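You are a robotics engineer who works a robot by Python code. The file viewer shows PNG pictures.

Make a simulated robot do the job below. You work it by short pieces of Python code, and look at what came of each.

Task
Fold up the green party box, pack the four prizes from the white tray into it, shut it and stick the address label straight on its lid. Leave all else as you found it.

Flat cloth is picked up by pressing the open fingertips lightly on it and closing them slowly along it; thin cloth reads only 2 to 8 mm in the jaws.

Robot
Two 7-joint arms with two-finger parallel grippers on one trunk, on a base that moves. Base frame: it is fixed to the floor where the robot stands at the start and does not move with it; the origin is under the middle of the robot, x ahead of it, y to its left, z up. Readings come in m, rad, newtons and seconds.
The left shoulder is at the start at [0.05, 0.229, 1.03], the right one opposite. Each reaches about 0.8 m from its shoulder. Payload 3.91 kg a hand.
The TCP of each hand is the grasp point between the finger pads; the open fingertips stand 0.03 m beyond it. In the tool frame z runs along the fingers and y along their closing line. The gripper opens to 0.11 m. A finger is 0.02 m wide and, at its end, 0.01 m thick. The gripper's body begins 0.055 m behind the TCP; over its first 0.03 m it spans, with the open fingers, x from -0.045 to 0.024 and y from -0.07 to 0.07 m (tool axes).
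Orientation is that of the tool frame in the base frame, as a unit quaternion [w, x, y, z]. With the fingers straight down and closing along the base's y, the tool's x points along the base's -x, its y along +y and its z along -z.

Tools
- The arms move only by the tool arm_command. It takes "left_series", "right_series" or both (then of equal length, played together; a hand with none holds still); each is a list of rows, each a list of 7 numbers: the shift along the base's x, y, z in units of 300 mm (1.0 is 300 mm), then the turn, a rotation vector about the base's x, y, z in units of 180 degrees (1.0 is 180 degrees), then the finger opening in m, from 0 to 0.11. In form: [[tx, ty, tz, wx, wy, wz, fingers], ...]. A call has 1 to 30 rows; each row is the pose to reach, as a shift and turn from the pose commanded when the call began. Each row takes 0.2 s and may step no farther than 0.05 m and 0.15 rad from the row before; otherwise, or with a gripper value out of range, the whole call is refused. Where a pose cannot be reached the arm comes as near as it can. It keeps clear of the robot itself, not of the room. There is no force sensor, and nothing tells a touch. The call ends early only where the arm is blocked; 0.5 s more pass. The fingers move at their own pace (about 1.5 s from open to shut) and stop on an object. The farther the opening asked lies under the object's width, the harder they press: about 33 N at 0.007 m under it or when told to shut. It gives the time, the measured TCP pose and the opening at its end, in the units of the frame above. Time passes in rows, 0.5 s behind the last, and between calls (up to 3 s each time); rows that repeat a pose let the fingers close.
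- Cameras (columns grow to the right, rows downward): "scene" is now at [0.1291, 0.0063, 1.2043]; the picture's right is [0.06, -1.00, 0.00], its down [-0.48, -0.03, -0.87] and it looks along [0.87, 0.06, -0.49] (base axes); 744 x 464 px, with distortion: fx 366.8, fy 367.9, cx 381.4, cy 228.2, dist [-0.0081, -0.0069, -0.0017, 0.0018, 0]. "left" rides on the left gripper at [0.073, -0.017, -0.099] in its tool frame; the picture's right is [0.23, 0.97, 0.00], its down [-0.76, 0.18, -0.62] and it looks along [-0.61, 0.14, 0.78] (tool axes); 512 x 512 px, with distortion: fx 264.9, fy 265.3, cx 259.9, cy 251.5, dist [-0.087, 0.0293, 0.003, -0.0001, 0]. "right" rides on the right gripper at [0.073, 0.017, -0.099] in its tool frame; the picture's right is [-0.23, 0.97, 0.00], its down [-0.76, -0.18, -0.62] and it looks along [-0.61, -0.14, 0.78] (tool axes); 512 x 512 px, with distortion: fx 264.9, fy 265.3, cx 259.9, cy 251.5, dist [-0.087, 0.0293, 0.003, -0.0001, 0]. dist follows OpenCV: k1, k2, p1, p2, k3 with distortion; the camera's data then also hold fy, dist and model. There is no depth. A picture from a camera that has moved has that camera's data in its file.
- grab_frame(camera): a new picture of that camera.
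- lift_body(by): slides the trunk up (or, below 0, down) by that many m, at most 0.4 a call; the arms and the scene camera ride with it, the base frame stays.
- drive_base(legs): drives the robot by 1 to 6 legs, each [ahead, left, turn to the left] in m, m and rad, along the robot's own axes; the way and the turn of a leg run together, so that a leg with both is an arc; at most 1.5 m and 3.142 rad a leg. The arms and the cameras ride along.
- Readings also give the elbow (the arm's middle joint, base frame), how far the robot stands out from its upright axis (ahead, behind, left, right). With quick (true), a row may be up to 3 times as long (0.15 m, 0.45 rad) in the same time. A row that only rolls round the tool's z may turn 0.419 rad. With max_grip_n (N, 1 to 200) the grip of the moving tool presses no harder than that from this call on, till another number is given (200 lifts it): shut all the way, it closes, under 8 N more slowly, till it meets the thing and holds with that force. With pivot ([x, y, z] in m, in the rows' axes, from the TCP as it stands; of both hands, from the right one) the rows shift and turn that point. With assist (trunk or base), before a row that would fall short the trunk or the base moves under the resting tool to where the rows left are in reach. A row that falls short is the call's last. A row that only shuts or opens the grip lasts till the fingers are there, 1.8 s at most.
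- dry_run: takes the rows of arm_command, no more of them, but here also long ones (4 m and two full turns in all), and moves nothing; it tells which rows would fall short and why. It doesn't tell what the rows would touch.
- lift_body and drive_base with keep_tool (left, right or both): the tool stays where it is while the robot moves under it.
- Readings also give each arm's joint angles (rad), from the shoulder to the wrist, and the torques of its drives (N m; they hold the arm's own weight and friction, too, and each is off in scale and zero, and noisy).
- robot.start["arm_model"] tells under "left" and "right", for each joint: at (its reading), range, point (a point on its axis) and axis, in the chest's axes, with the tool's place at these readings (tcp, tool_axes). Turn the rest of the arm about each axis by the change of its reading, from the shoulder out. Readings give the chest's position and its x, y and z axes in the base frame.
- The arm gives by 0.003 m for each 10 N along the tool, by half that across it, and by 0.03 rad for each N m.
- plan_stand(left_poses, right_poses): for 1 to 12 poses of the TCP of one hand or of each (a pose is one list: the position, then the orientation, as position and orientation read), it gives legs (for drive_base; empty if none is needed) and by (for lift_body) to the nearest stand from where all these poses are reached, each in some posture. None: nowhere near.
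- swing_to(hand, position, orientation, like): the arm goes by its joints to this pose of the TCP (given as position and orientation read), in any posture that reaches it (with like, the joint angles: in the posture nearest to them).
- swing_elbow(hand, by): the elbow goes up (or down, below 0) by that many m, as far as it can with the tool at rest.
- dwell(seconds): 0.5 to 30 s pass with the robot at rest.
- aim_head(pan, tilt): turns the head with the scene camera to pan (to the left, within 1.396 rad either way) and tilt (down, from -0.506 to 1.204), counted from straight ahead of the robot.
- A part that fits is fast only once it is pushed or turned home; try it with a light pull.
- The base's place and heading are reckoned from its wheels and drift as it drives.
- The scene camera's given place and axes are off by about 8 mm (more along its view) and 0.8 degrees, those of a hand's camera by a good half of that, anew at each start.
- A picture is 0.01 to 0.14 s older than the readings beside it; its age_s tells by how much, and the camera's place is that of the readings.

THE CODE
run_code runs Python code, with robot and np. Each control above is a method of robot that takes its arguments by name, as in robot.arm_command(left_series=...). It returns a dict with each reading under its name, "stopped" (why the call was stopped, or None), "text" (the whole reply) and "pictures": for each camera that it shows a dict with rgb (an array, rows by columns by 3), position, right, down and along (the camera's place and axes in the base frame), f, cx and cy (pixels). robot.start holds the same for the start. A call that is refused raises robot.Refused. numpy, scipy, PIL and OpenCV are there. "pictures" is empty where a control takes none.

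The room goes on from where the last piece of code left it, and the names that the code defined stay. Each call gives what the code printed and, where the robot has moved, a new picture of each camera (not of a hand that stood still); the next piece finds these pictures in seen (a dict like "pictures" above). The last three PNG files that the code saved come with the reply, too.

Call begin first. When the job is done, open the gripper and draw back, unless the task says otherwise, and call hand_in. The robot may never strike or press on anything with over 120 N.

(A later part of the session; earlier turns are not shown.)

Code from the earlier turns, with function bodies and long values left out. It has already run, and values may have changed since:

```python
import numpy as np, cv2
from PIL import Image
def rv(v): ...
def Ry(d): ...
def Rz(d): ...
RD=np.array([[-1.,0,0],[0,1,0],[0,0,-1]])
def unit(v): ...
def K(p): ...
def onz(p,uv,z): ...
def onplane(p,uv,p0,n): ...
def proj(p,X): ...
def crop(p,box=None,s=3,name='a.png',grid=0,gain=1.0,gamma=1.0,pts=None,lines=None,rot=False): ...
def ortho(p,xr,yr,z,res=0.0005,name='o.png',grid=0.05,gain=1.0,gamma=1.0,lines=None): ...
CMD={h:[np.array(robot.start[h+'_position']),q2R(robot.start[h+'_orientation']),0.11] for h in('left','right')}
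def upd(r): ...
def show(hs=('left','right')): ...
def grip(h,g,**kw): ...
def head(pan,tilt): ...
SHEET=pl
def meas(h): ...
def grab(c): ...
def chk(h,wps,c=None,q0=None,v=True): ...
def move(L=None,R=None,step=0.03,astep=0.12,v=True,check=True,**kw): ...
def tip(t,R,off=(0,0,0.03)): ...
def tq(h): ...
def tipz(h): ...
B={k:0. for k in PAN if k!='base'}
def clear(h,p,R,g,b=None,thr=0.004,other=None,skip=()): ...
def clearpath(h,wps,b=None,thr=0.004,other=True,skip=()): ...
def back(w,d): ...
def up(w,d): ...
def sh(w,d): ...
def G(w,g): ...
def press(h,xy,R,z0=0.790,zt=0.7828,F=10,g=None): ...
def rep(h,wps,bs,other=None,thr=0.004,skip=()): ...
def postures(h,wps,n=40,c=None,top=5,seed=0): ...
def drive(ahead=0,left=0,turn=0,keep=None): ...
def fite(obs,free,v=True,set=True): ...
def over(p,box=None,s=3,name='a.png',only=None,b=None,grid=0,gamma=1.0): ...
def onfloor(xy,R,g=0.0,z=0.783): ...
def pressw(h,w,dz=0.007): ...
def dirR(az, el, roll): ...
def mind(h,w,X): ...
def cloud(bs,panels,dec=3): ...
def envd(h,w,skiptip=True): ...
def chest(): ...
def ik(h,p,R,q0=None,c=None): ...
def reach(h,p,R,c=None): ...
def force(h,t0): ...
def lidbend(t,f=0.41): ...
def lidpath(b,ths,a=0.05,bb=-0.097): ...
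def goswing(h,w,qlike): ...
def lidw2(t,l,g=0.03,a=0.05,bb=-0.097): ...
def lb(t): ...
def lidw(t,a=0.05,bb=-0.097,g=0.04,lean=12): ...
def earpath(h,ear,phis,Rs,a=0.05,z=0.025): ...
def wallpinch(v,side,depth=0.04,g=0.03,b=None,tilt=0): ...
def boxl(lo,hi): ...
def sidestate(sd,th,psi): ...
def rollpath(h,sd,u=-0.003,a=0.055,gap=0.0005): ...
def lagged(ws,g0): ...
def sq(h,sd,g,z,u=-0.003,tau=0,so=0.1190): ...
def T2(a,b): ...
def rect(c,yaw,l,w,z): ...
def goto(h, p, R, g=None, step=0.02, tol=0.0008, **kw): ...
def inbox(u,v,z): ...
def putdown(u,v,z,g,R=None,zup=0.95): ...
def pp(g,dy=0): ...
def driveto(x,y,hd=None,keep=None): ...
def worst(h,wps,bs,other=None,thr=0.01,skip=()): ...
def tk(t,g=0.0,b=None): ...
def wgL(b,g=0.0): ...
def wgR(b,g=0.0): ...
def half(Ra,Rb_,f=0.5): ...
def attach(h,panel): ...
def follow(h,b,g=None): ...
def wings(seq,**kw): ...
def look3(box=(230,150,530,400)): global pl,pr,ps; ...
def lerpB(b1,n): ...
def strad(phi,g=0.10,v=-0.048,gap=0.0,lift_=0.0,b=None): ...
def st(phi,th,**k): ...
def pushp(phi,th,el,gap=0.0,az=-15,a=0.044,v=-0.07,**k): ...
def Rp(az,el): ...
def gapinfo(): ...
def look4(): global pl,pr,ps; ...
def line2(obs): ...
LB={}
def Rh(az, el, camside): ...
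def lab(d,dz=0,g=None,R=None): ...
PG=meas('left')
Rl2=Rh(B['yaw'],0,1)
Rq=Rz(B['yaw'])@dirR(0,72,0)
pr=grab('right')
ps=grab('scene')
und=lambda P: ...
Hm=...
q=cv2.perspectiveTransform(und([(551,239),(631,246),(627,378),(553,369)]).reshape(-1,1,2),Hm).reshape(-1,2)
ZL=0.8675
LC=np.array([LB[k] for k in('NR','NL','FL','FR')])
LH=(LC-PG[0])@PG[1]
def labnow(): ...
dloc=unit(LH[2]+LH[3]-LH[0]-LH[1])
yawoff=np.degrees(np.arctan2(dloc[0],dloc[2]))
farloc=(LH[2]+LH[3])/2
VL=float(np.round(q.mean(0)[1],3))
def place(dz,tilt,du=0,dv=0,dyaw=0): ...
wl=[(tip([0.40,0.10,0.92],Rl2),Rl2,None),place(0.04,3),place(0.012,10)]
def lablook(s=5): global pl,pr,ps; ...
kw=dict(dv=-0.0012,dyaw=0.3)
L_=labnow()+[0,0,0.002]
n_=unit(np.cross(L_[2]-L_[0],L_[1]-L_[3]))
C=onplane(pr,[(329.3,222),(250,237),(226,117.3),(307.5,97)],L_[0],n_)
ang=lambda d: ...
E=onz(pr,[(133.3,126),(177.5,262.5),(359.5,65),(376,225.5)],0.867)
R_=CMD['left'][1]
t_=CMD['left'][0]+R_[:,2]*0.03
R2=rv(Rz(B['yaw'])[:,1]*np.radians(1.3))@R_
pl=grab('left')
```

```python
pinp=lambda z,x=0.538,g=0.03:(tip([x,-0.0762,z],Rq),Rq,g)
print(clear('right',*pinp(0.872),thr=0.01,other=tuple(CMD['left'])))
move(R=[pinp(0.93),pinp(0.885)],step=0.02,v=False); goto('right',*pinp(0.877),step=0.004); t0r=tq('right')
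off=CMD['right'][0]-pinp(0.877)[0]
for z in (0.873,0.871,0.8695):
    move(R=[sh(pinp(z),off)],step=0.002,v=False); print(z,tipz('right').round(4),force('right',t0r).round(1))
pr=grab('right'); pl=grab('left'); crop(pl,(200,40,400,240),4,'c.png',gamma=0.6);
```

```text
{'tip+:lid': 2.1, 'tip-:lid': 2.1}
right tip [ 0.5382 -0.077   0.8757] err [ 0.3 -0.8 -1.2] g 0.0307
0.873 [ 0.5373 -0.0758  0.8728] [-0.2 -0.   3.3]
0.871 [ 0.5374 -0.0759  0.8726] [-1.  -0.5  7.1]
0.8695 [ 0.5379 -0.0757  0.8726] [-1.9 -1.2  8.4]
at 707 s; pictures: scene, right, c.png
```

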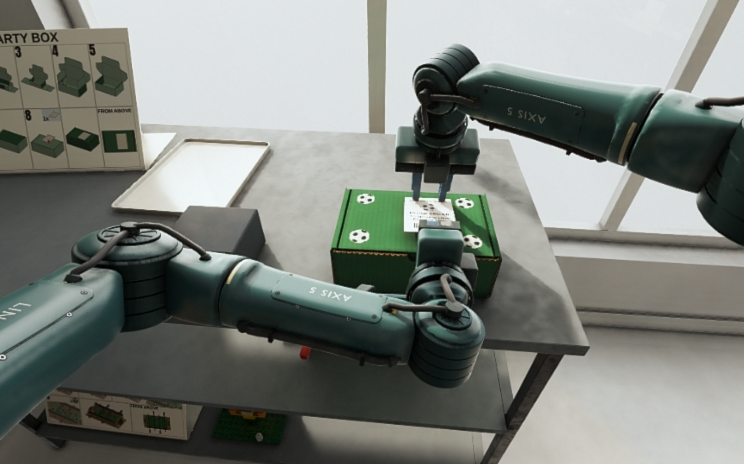

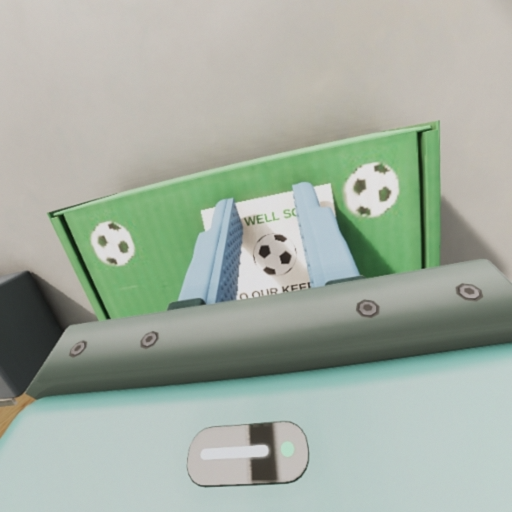

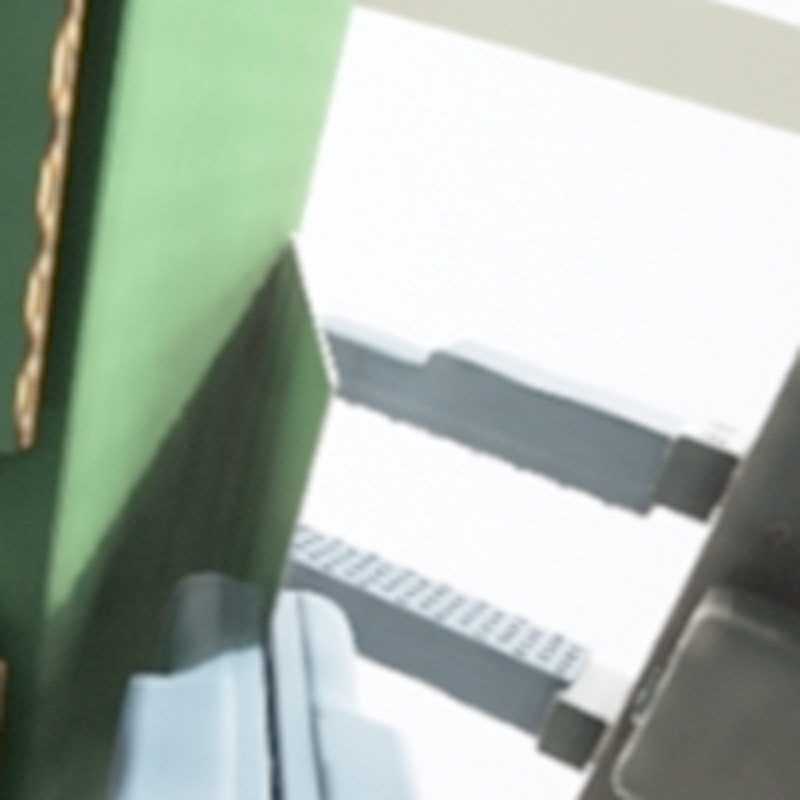

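```python
grip('left',0.006); print(force('right',t0r).round(1))
p_,R_,_=CMD['left']; hz=Rz(B['yaw'])[:,0]
move(L=[(p_-hz*0.022,None,None)],step=0.003); print(force('right',t0r).round(1),tipz('right'))
move(L=[(p_-hz*0.06+[0,0,0.008],None,None)],step=0.012)
pr=grab('right'); pl=grab('left'); crop(pl,(160,40,400,280),4,'c.png',gamma=0.6); ps=grab('scene'); crop(ps,(320,150,520,310),6,'b.png');
```

```text
left p [ 0.4161 -0.0807  0.8902] err mm [ 0.  -0.8  0.6] rot err [ 0.   0.1 -0.1] g 0.0061 q [1.178, 0.183, -1.695, 1.82, -0.211, -1.7, 0.113]
[-1.4 -1.   7.3]
left p [ 0.3936 -0.0799  0.8901] err mm [-0.5  0.7  0.5] rot err [ 0.   0.1 -0.1] g 0.006 q [1.175, 0.176, -1.717, 1.878, -0.22, -1.77, 0.12]
[-0.7 -0.5  2.8] [ 0.538  -0.0779  0.8695]
left p [ 0.3573 -0.082   0.8989] err mm [ 1.1 -0.2  1.3] rot err [ 0.   0.1 -0.1] g 0.006 q [1.154, 0.155, -1.728, 1.986, -0.246, -1.897, 0.098]
at 710 s; pictures: scene, right, left, c.png, b.png
```

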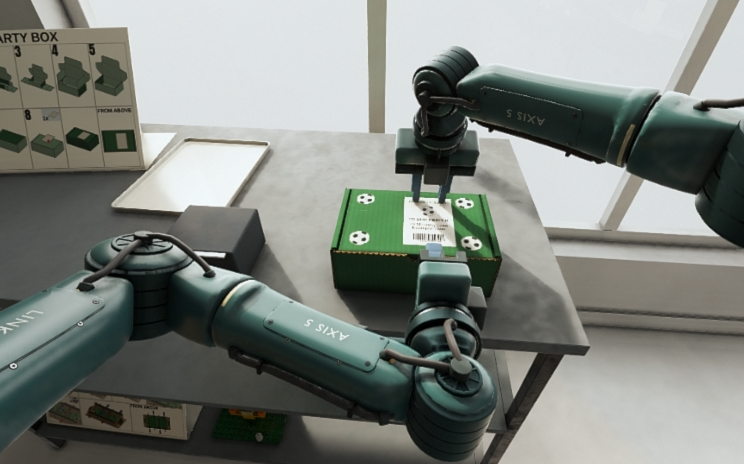

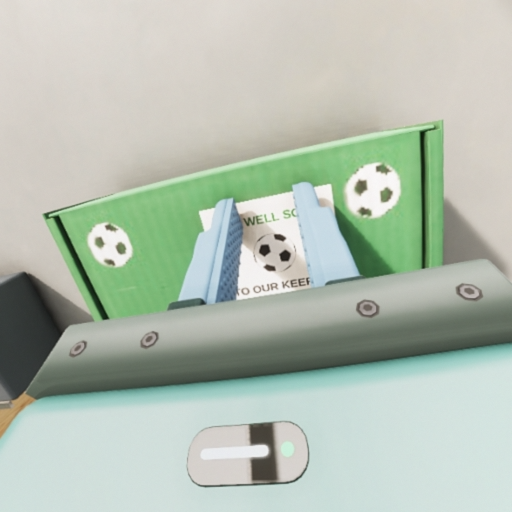

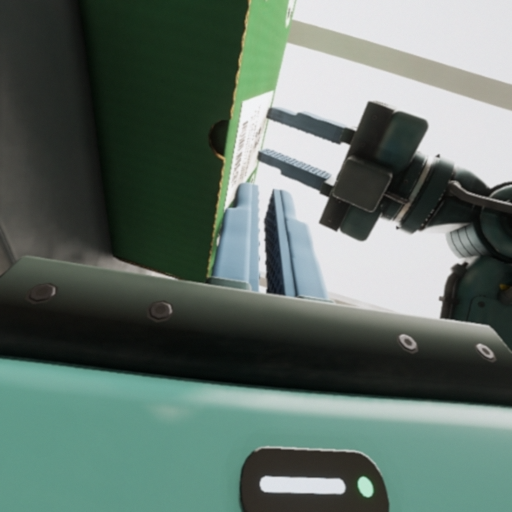

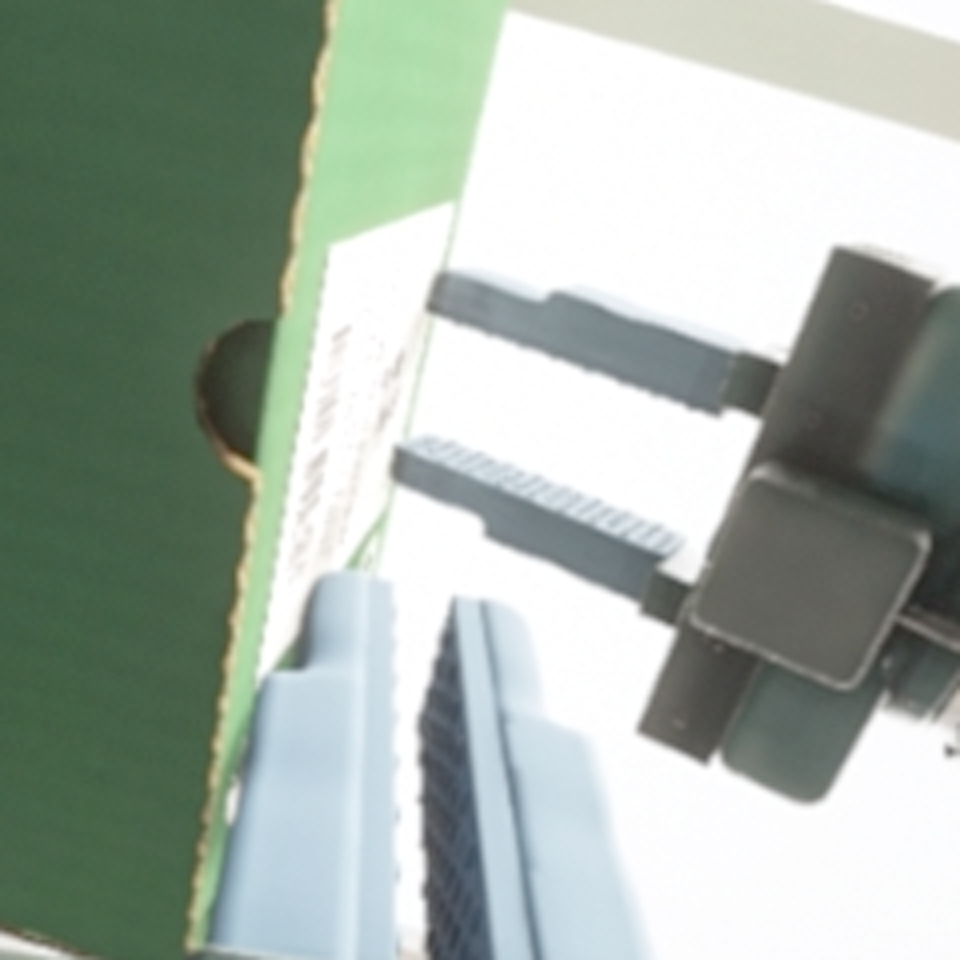

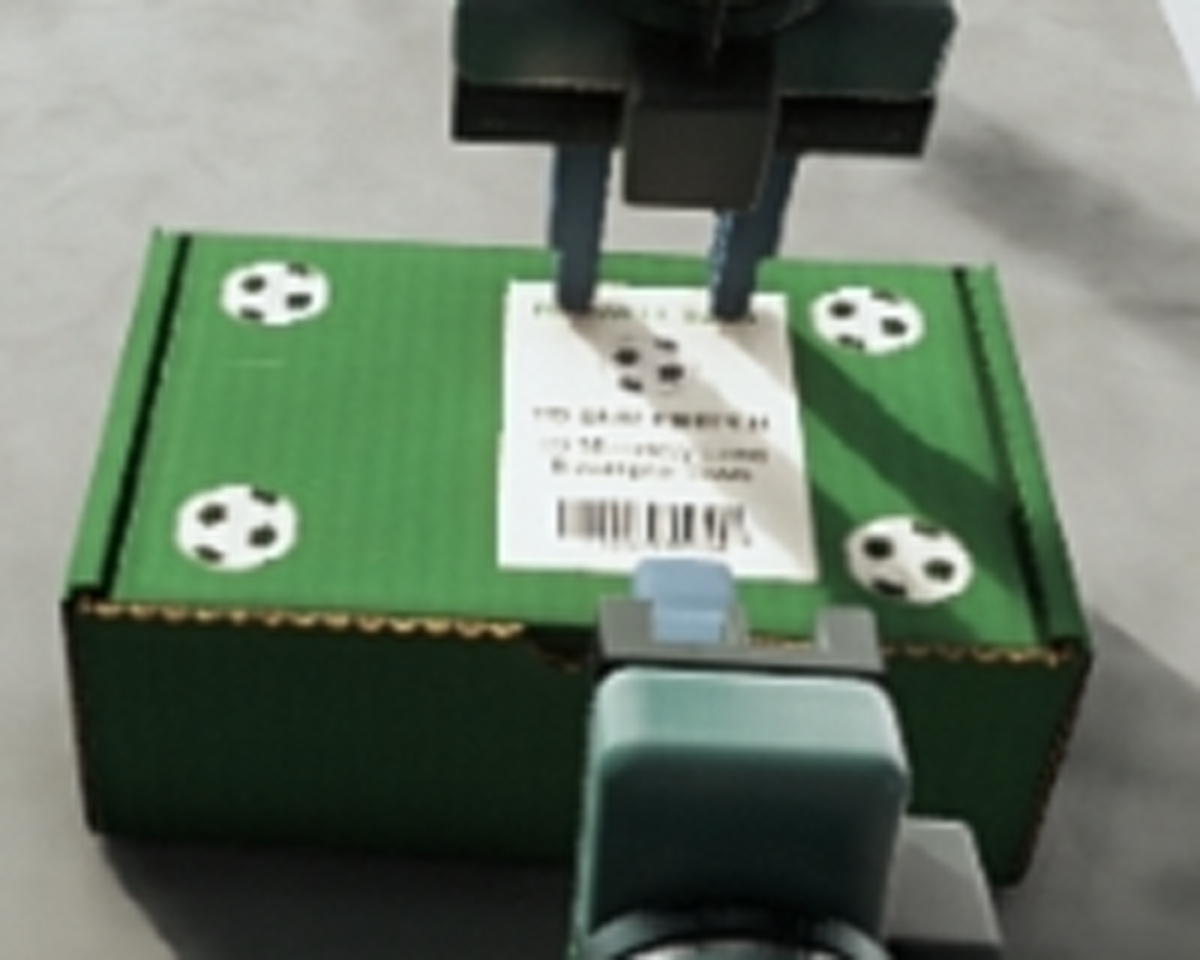

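```python
move(R=[sh(pinp(0.866),off)],step=0.002,v=False); print(tipz('right').round(4),force('right',t0r).round(1)); upd(robot.dwell(seconds=1))
move(R=[pinp(0.885)],step=0.006,v=False); move(R=[(tip([0.475,-0.07,0.99],Rq),Rq,0.11)])
pr=grab('right'); crop(pr,(110,50,410,280),5,'a.png',grid=20); ortho(pr,(0.39,0.58),(-0.19,0.08),0.865,0.0002,'b.png',0.02); pl=grab('left'); crop(pl,(160,0,400,280),4,'c.png',gamma=0.6);
```

```text
[ 0.5381 -0.0773  0.8694] [-3.2 -1.7  8.8]
right p [ 0.466  -0.071   1.0202] err mm [ 0.2 -0.7  1.7] rot err [-0.2 -0.   0. ] g 0.1102 q [1.813, 0.211, -1.539, 1.307, -1.637, 1.557, 1.051]
at 715 s; pictures: scene, right, a.png, b.png, c.png
```

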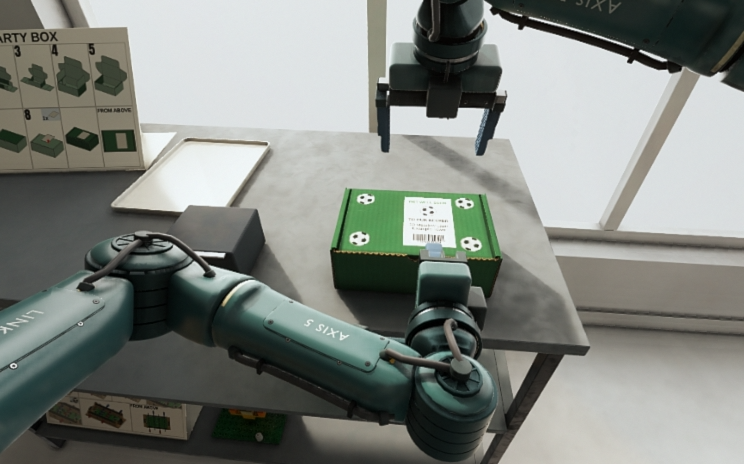

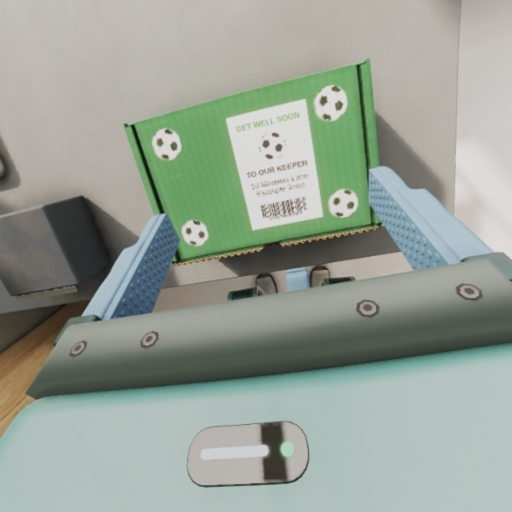

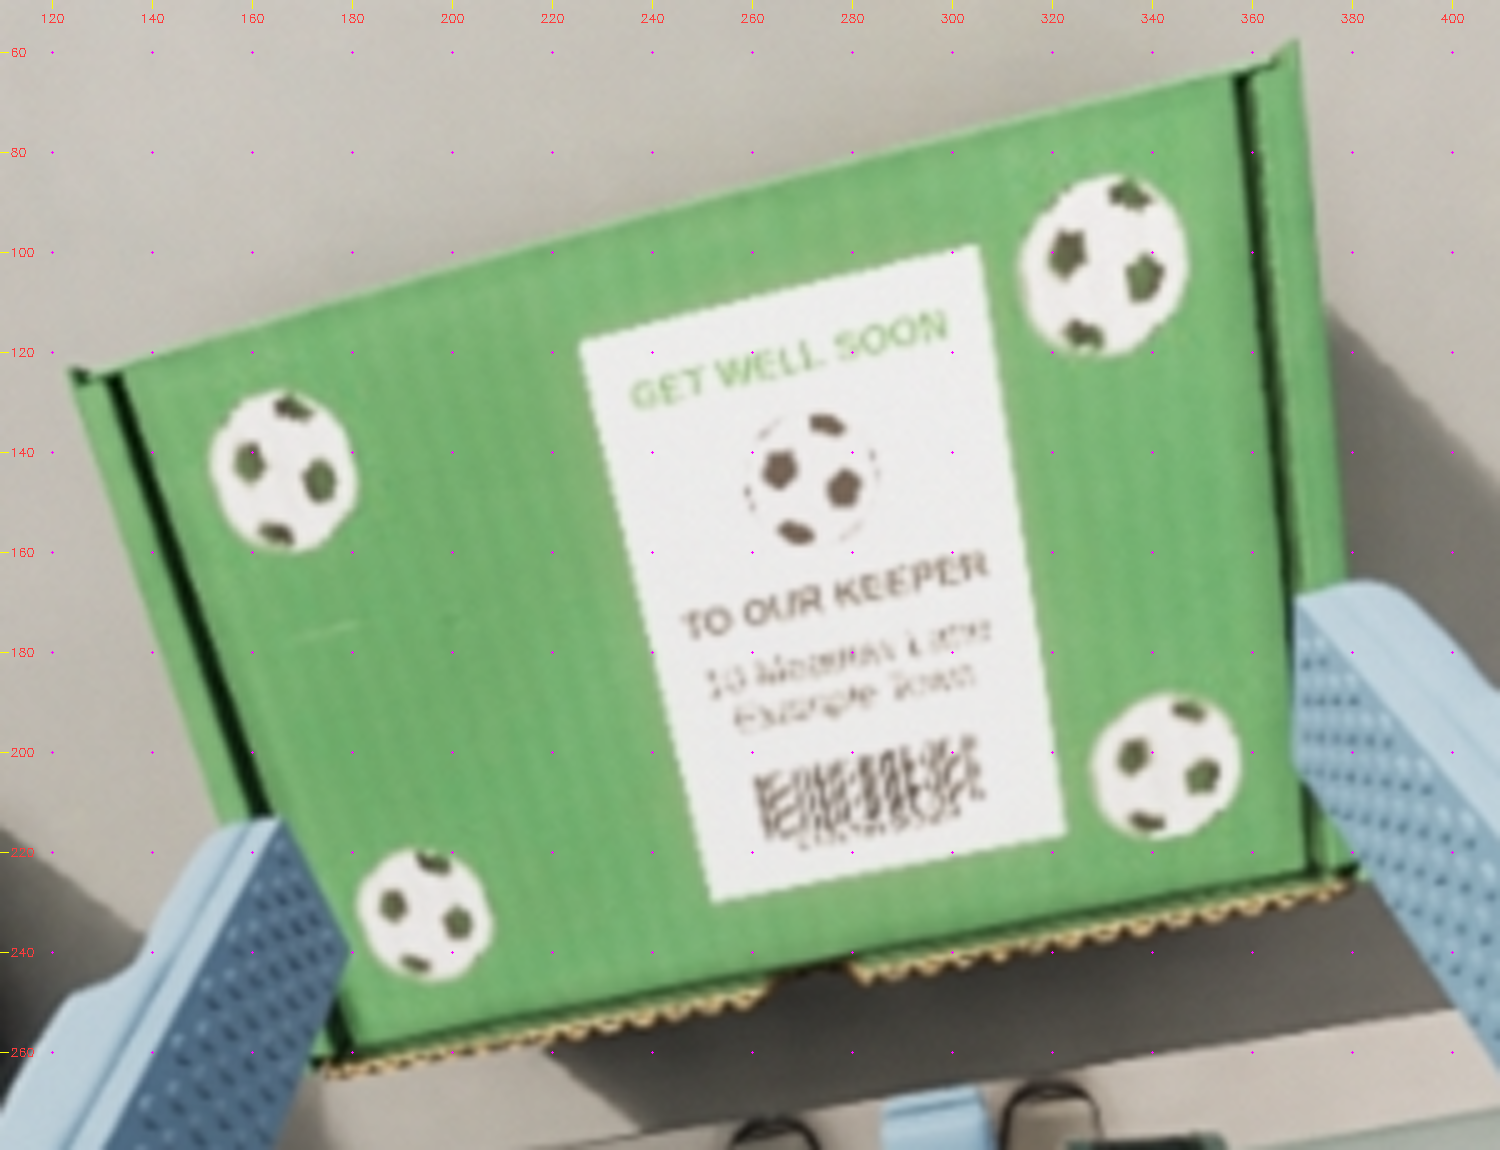

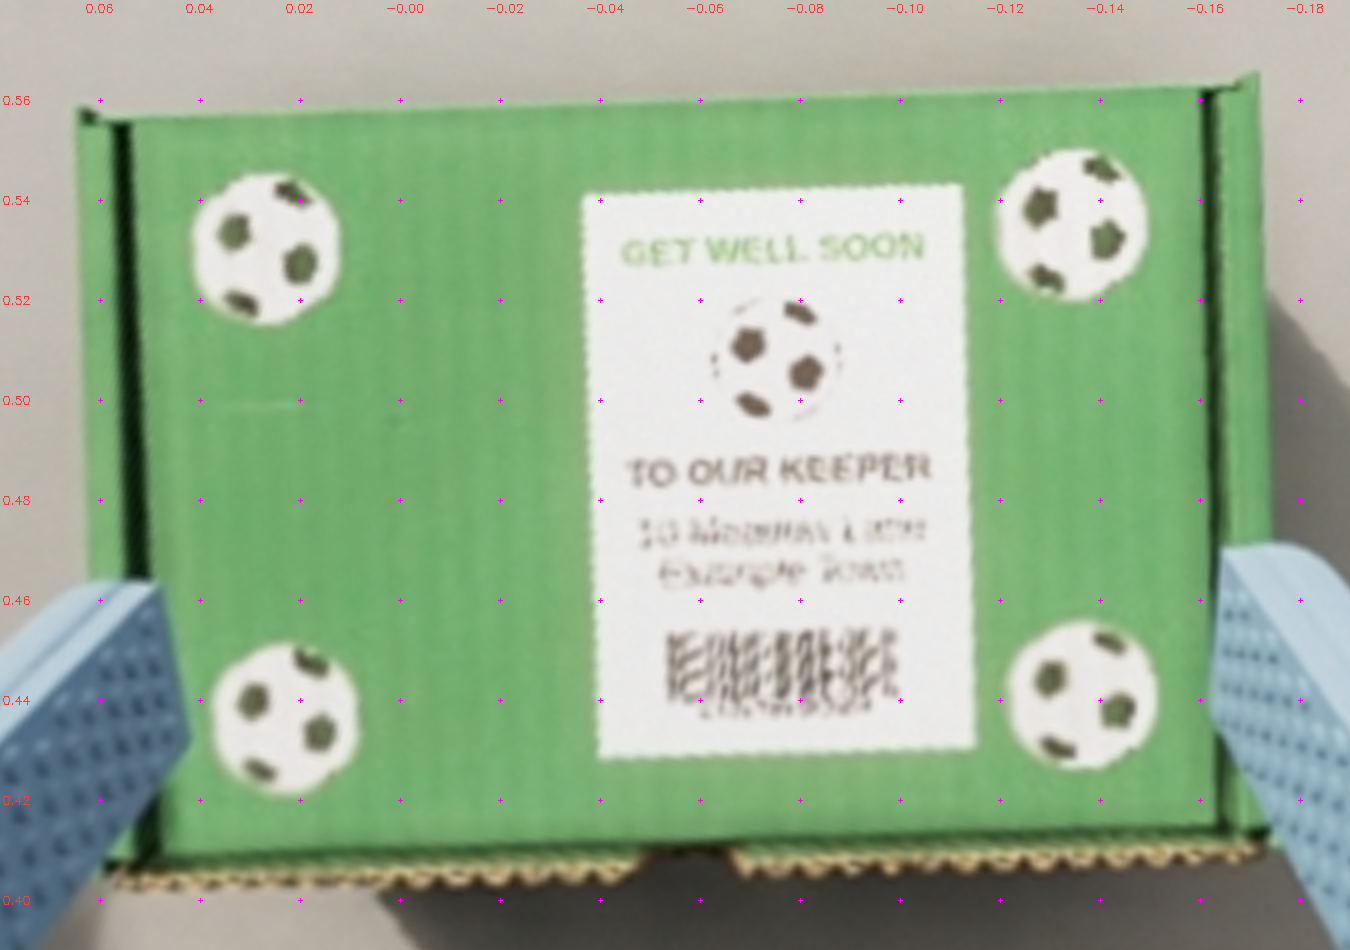

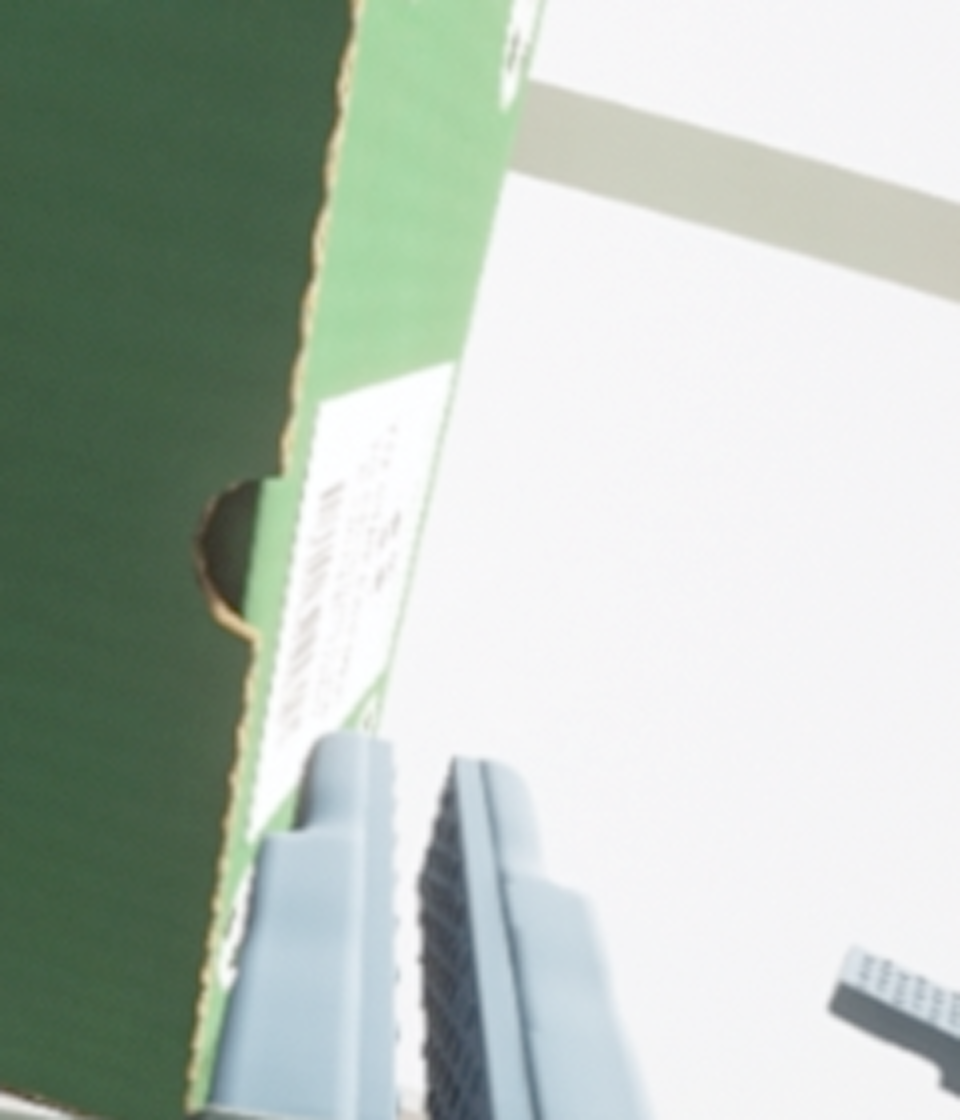

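```python
def presson(x,y,g=0.04,F=7,z0=0.876,zmin=0.857):
    w=lambda z:(tip([x,y,z],Rq),Rq,g)
    move(R=[w(z0+0.012)],step=0.025,v=False); move(R=[w(z0)],step=0.005,v=False); t0=tq('right'); z=z0-0.004
    while z>zmin:
        move(R=[w(z)],step=0.003,v=False); f=force('right',t0)[2]; print(' cmd %.4f tip %.4f F %.1f'%(z,tipz('right')[2],f))
        if f>F: break
        z-=0.002
    upd(robot.dwell(seconds=1)); move(R=[w(z0+0.008)],step=0.006,v=False)
presson(0.4945,-0.0755); presson(0.452,-0.0768)
pl=grab('left'); crop(pl,(160,0,400,280),4,'c.png',gamma=0.6);
```

```text
cmd 0.8720 tip 0.8718 F 2.0
 cmd 0.8700 tip 0.8687 F 1.7
 cmd 0.8680 tip 0.8685 F 2.3
 cmd 0.8660 tip 0.8671 F 4.5
 cmd 0.8640 tip 0.8670 F 9.2
 cmd 0.8720 tip 0.8707 F 0.1
 cmd 0.8700 tip 0.8710 F 0.4
 cmd 0.8680 tip 0.8682 F 0.4
 cmd 0.8660 tip 0.8663 F 0.4
 cmd 0.8640 tip 0.8671 F 2.4
 cmd 0.8620 tip 0.8669 F 7.5
at 729 s; pictures: scene, right, c.png
```

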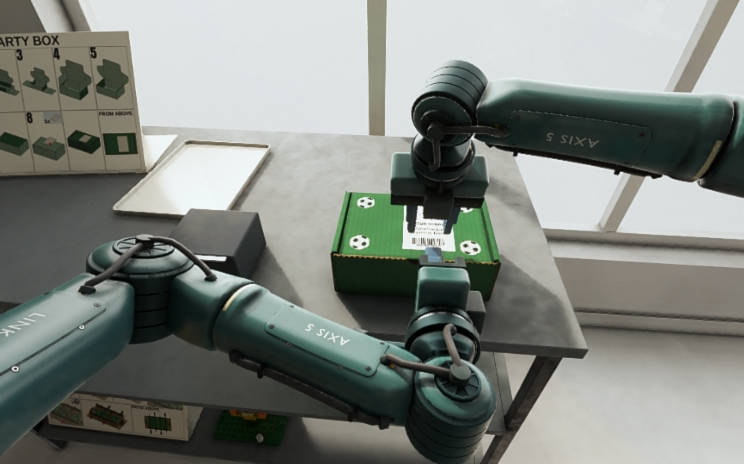

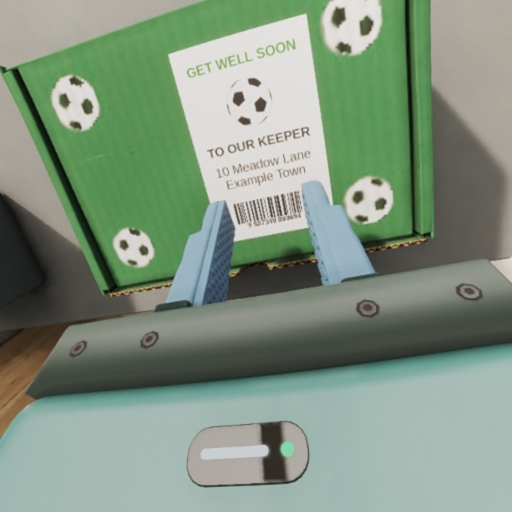

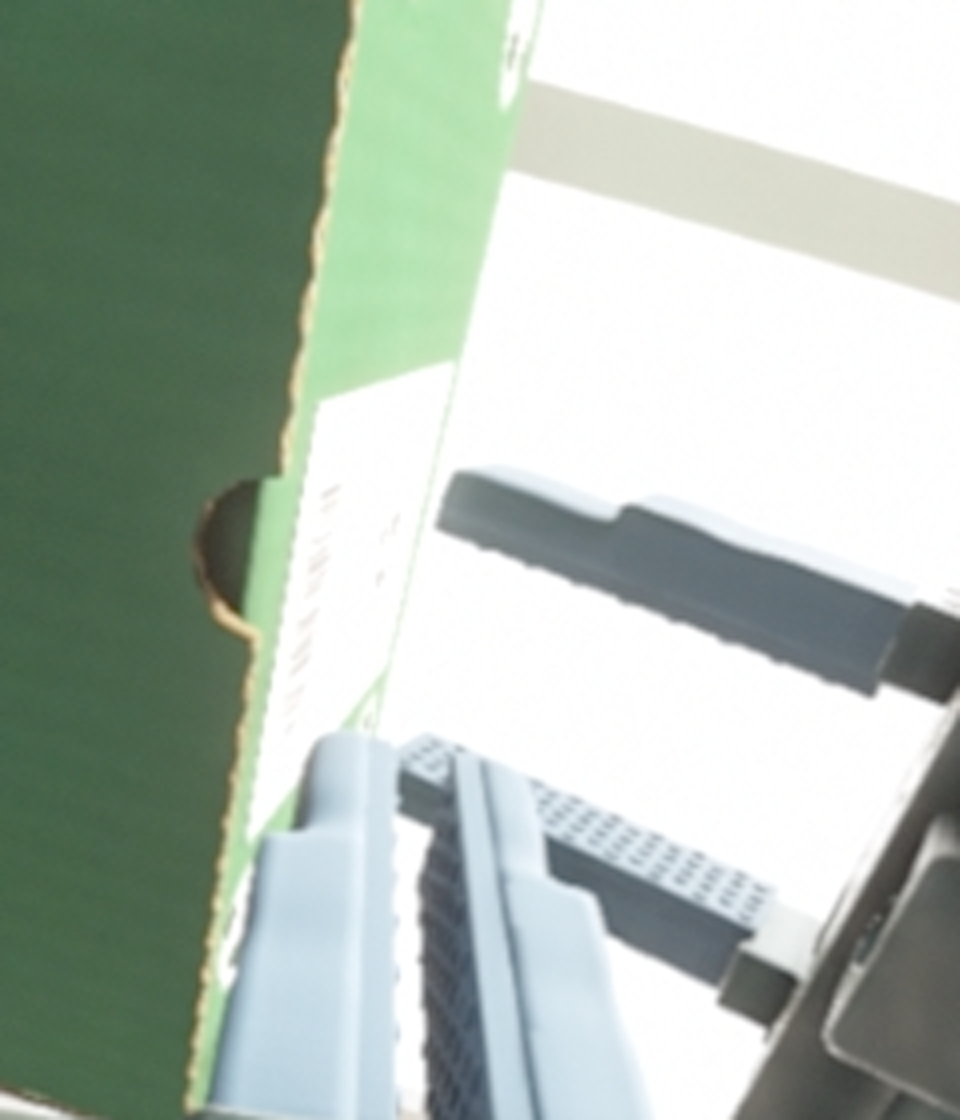

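```python
pBefore=grab('right'); home=tuple(CMD['right'])
presson(0.4945,-0.0755,g=0.0,F=12,z0=0.873)
w=lambda y,z:(tip([0.4945,y,z],Rq),Rq,0.0)
move(R=[w(-0.0755,0.872)],step=0.004,v=False); t0=tq('right'); move(R=[w(-0.0755,0.8655)],step=0.003,v=False); print(force('right',t0).round(1),tipz('right').round(4))
move(R=[w(-0.0675,0.8655)],step=0.002,v=False); print(force('right',t0).round(1),tipz('right').round(4))
move(R=[w(-0.068,0.885)],step=0.006,v=False); move(R=[(tip([0.475,-0.07,0.99],Rq),Rq,0.11)])
pr=grab('right'); ortho(pr,(0.39,0.58),(-0.19,0.08),0.865,0.0002,'b.png',0.02);
```

```text
cmd 0.8690 tip 0.8692 F -0.4
 cmd 0.8670 tip 0.8677 F -0.6
 cmd 0.8650 tip 0.8680 F 3.0
 cmd 0.8630 tip 0.8679 F 7.8
 cmd 0.8610 tip 0.8678 F 9.7
 cmd 0.8590 tip 0.8677 F 14.0
[0.2 0.1 3.6] [ 0.4956 -0.0757  0.867 ]
[-0.2 -2.2  4.4] [ 0.4957 -0.0692  0.8672]
right p [ 0.4639 -0.0707  1.0189] err mm [-1.9 -0.4  0.4] rot err [ 0.2 -0.1 -0. ] g 0.0861 q [1.782, 0.222, -1.522, 1.33, -1.667, 1.557, 1.063]
at 742 s; pictures: scene, right, b.png
```

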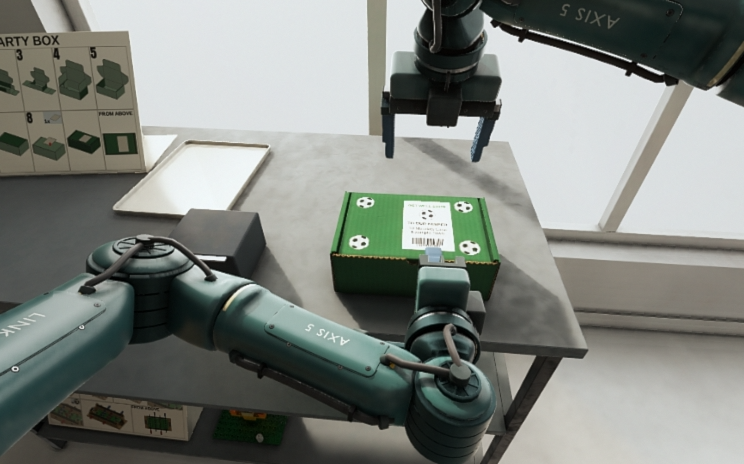

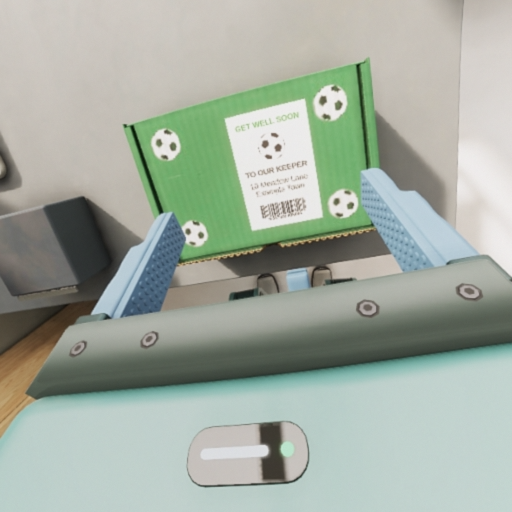

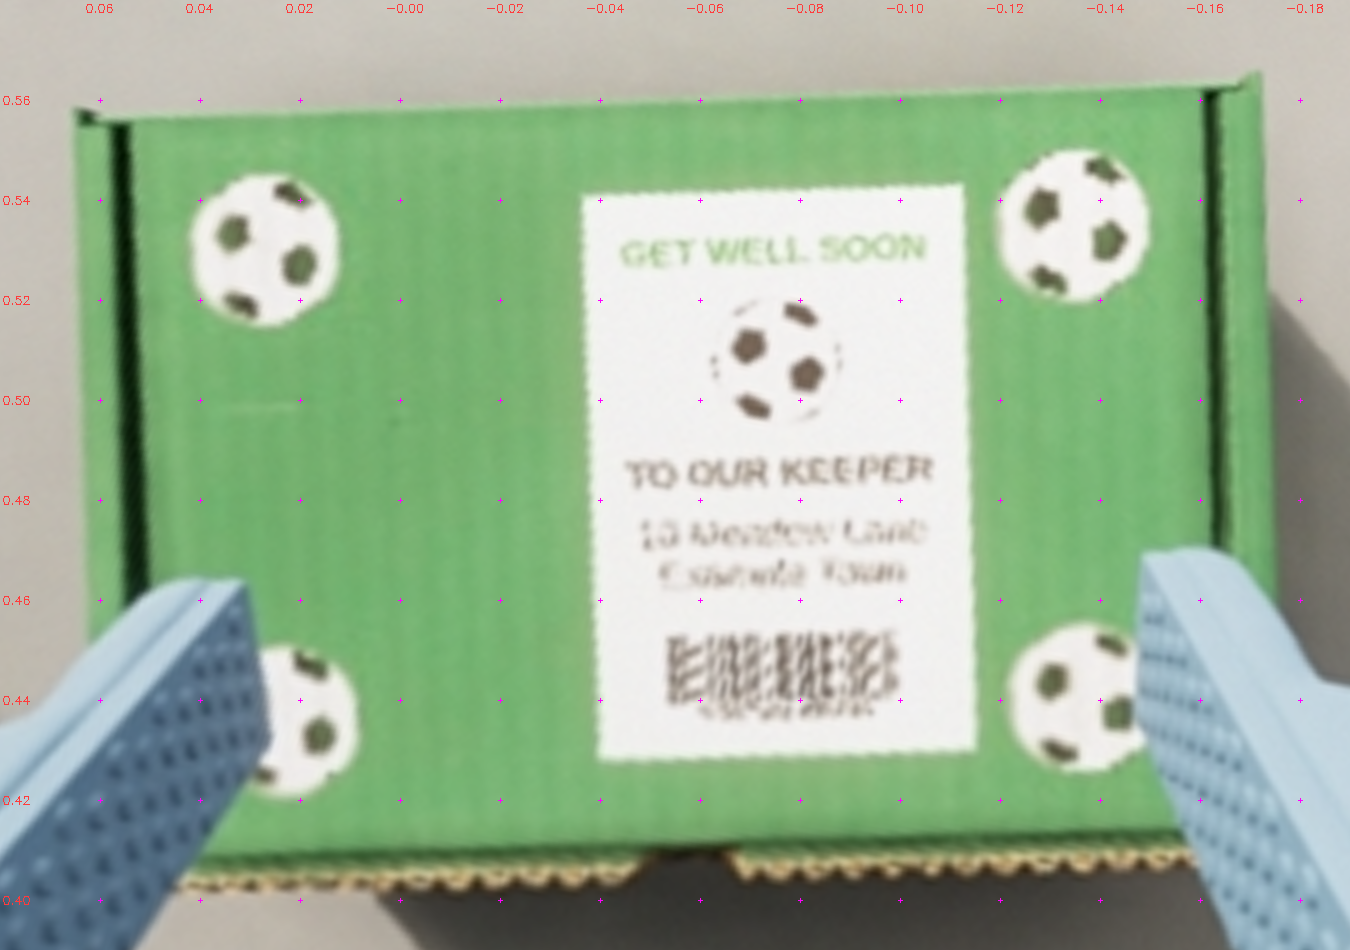

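```python
wl=[(np.array([0.335,-0.04,0.95]),Rh(-10,20,1),0.05),(np.array([0.33,0.10,0.99]),half(Rh(-10,20,1),RD,0.7),0.09),(np.array([0.31,0.24,1.0]),RD,0.11)]
wr=[(np.array([0.44,-0.18,1.05]),None,0.11),(np.array([0.38,-0.30,1.05]),None,0.11),(np.array([0.35,-0.34,1.05]),None,0.11)]
o=chk('left',wl); o2=chk('right',wr); clearpath('left',wl,thr=0.02); clearpath('right',wr,thr=0.02)
assert max(x[0] for x in o+o2)<0.002
move(L=wl,R=wr)
head(0.2,0.7); p0_=grab('scene'); upd(robot.dwell(seconds=20)); p1_=grab('scene')
c=proj(p1_,[(0.4845,-0.0555,0.85)])[0].astype(int); bx=(c[0]-100,c[1]-60,c[0]+100,c[1]+90)
Image.fromarray(np.hstack([crop(p,bx,4,None,gamma=0.75) for p in (p0_,p1_)])).save('a.png'); crop(p1_,None,2,'b.png')
print(np.abs(p0_['rgb'].astype(float)-p1_['rgb'])[bx[1]:bx[3],bx[0]:bx[2]].mean())
```

```text
left worst err mm 0.1 max reach 0.367 q end [ 1.38  1.08 -0.99  1.98  1.66 -1.98  0.9 ]
right worst err mm 0.0 max reach 0.493 q end [ 1.85  1.12 -1.42  1.98 -1.53  1.67  0.82]
left clear: {}
right clear: {}
left p [0.3109 0.2416 0.999 ] err mm [ 0.9  1.6 -1. ] rot err [-0.1 -0.1 -0.2] g 0.1094 q [1.326, 1.075, -0.93, 1.986, 1.637, -2.002, 0.899]
right p [ 0.3495 -0.3418  1.0509] err mm [-0.5 -1.8  0.9] rot err [ 0.3 -0.3 -0. ] g 0.1099 q [1.859, 1.133, -1.433, 1.986, -1.524, 1.665, 0.815]
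0.9177777777777778
at 768 s; pictures: scene, right, left, a.png, b.png
```

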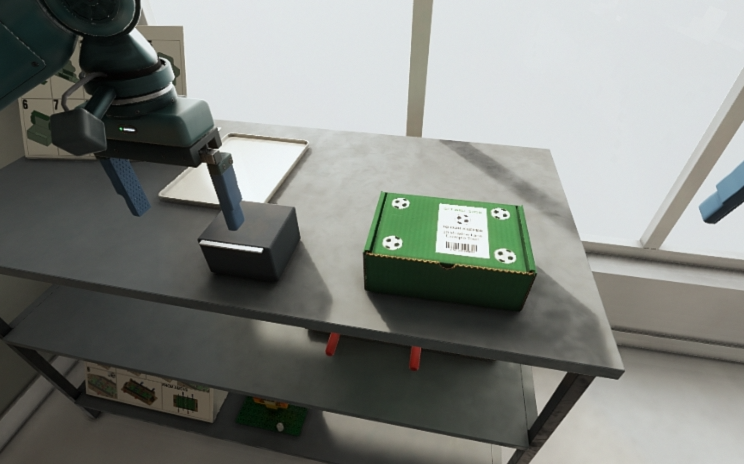

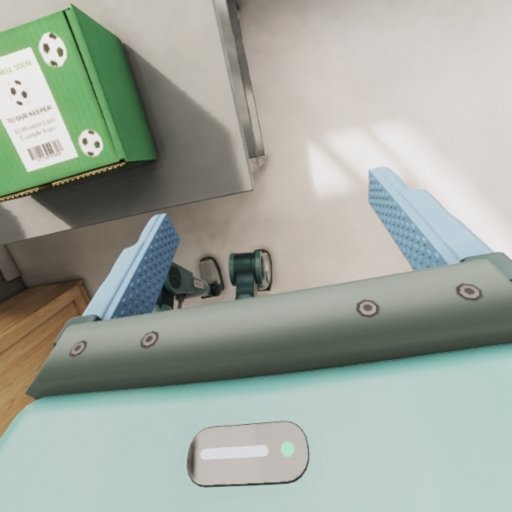

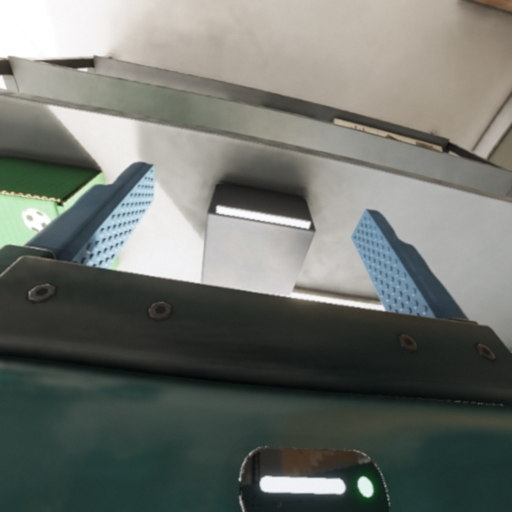

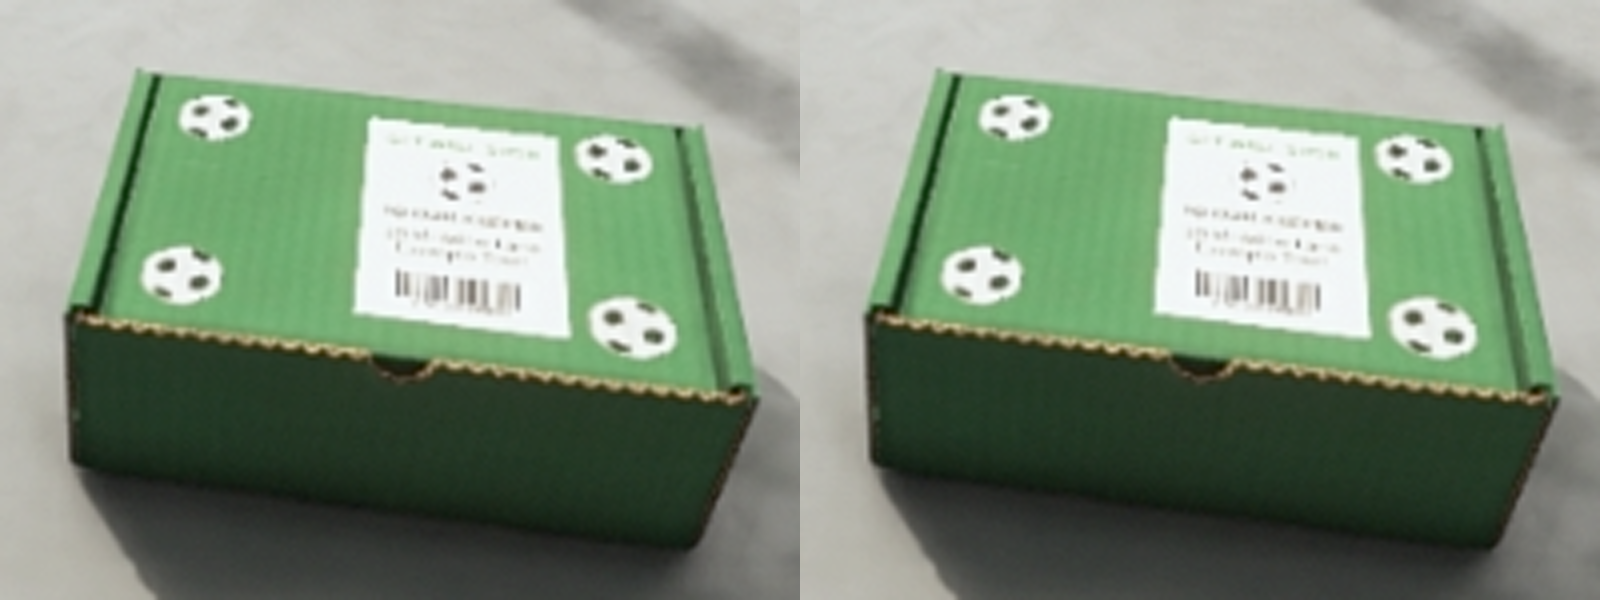

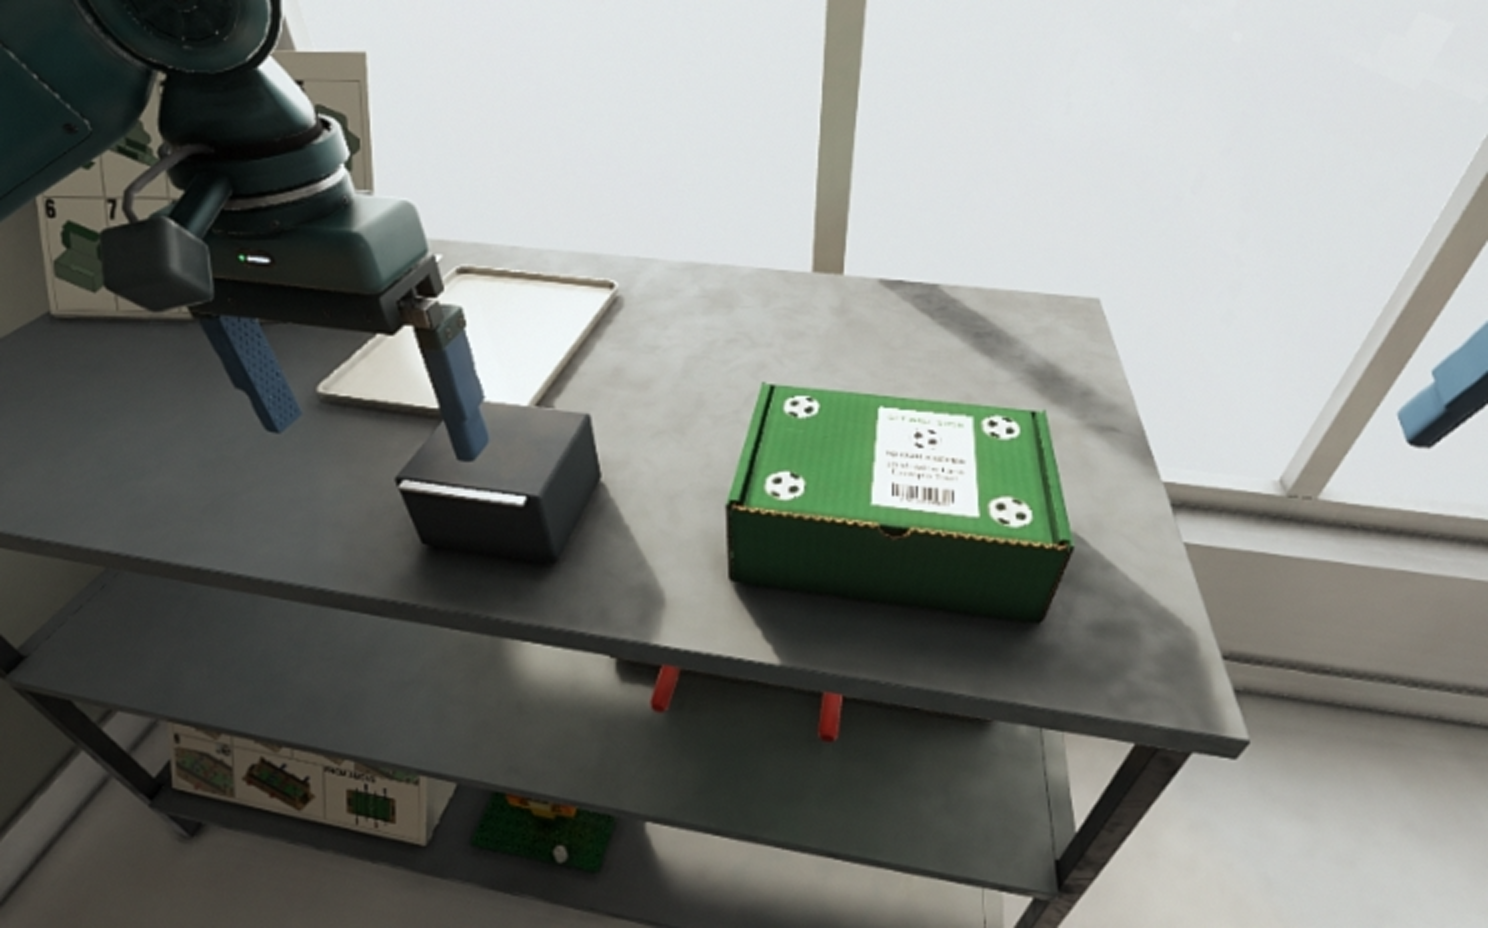

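```python
drive(-0.08,0,0); head(0.2,0.6); ps=grab('scene'); show()
crop(ps,(130,100,600,360),3,'a.png',lines=[rect((0.698,0.4235),0,0.293,0.226,0.793),rect((0.4425,0.263),1.3,0.105,0.115,0.854)]);
```

```text
chest [-0.168  -0.0494  1.0876] heading -0.008000000000000007
left p [0.2307 0.2401 0.9985] err mm [-0.3 -0.1  0. ] rot err [-0.  -0.1 -0. ] g 0.1094 q [1.328, 1.073, -0.932, 1.988, 1.635, -2.004, 0.899]
right p [ 0.2705 -0.3405  1.0515] err mm [-0.4  0.1  0. ] rot err [0. 0. 0.] g 0.1099 q [1.859, 1.129, -1.433, 1.983, -1.525, 1.665, 0.815]
at 771 s; pictures: scene, right, left, a.png
```

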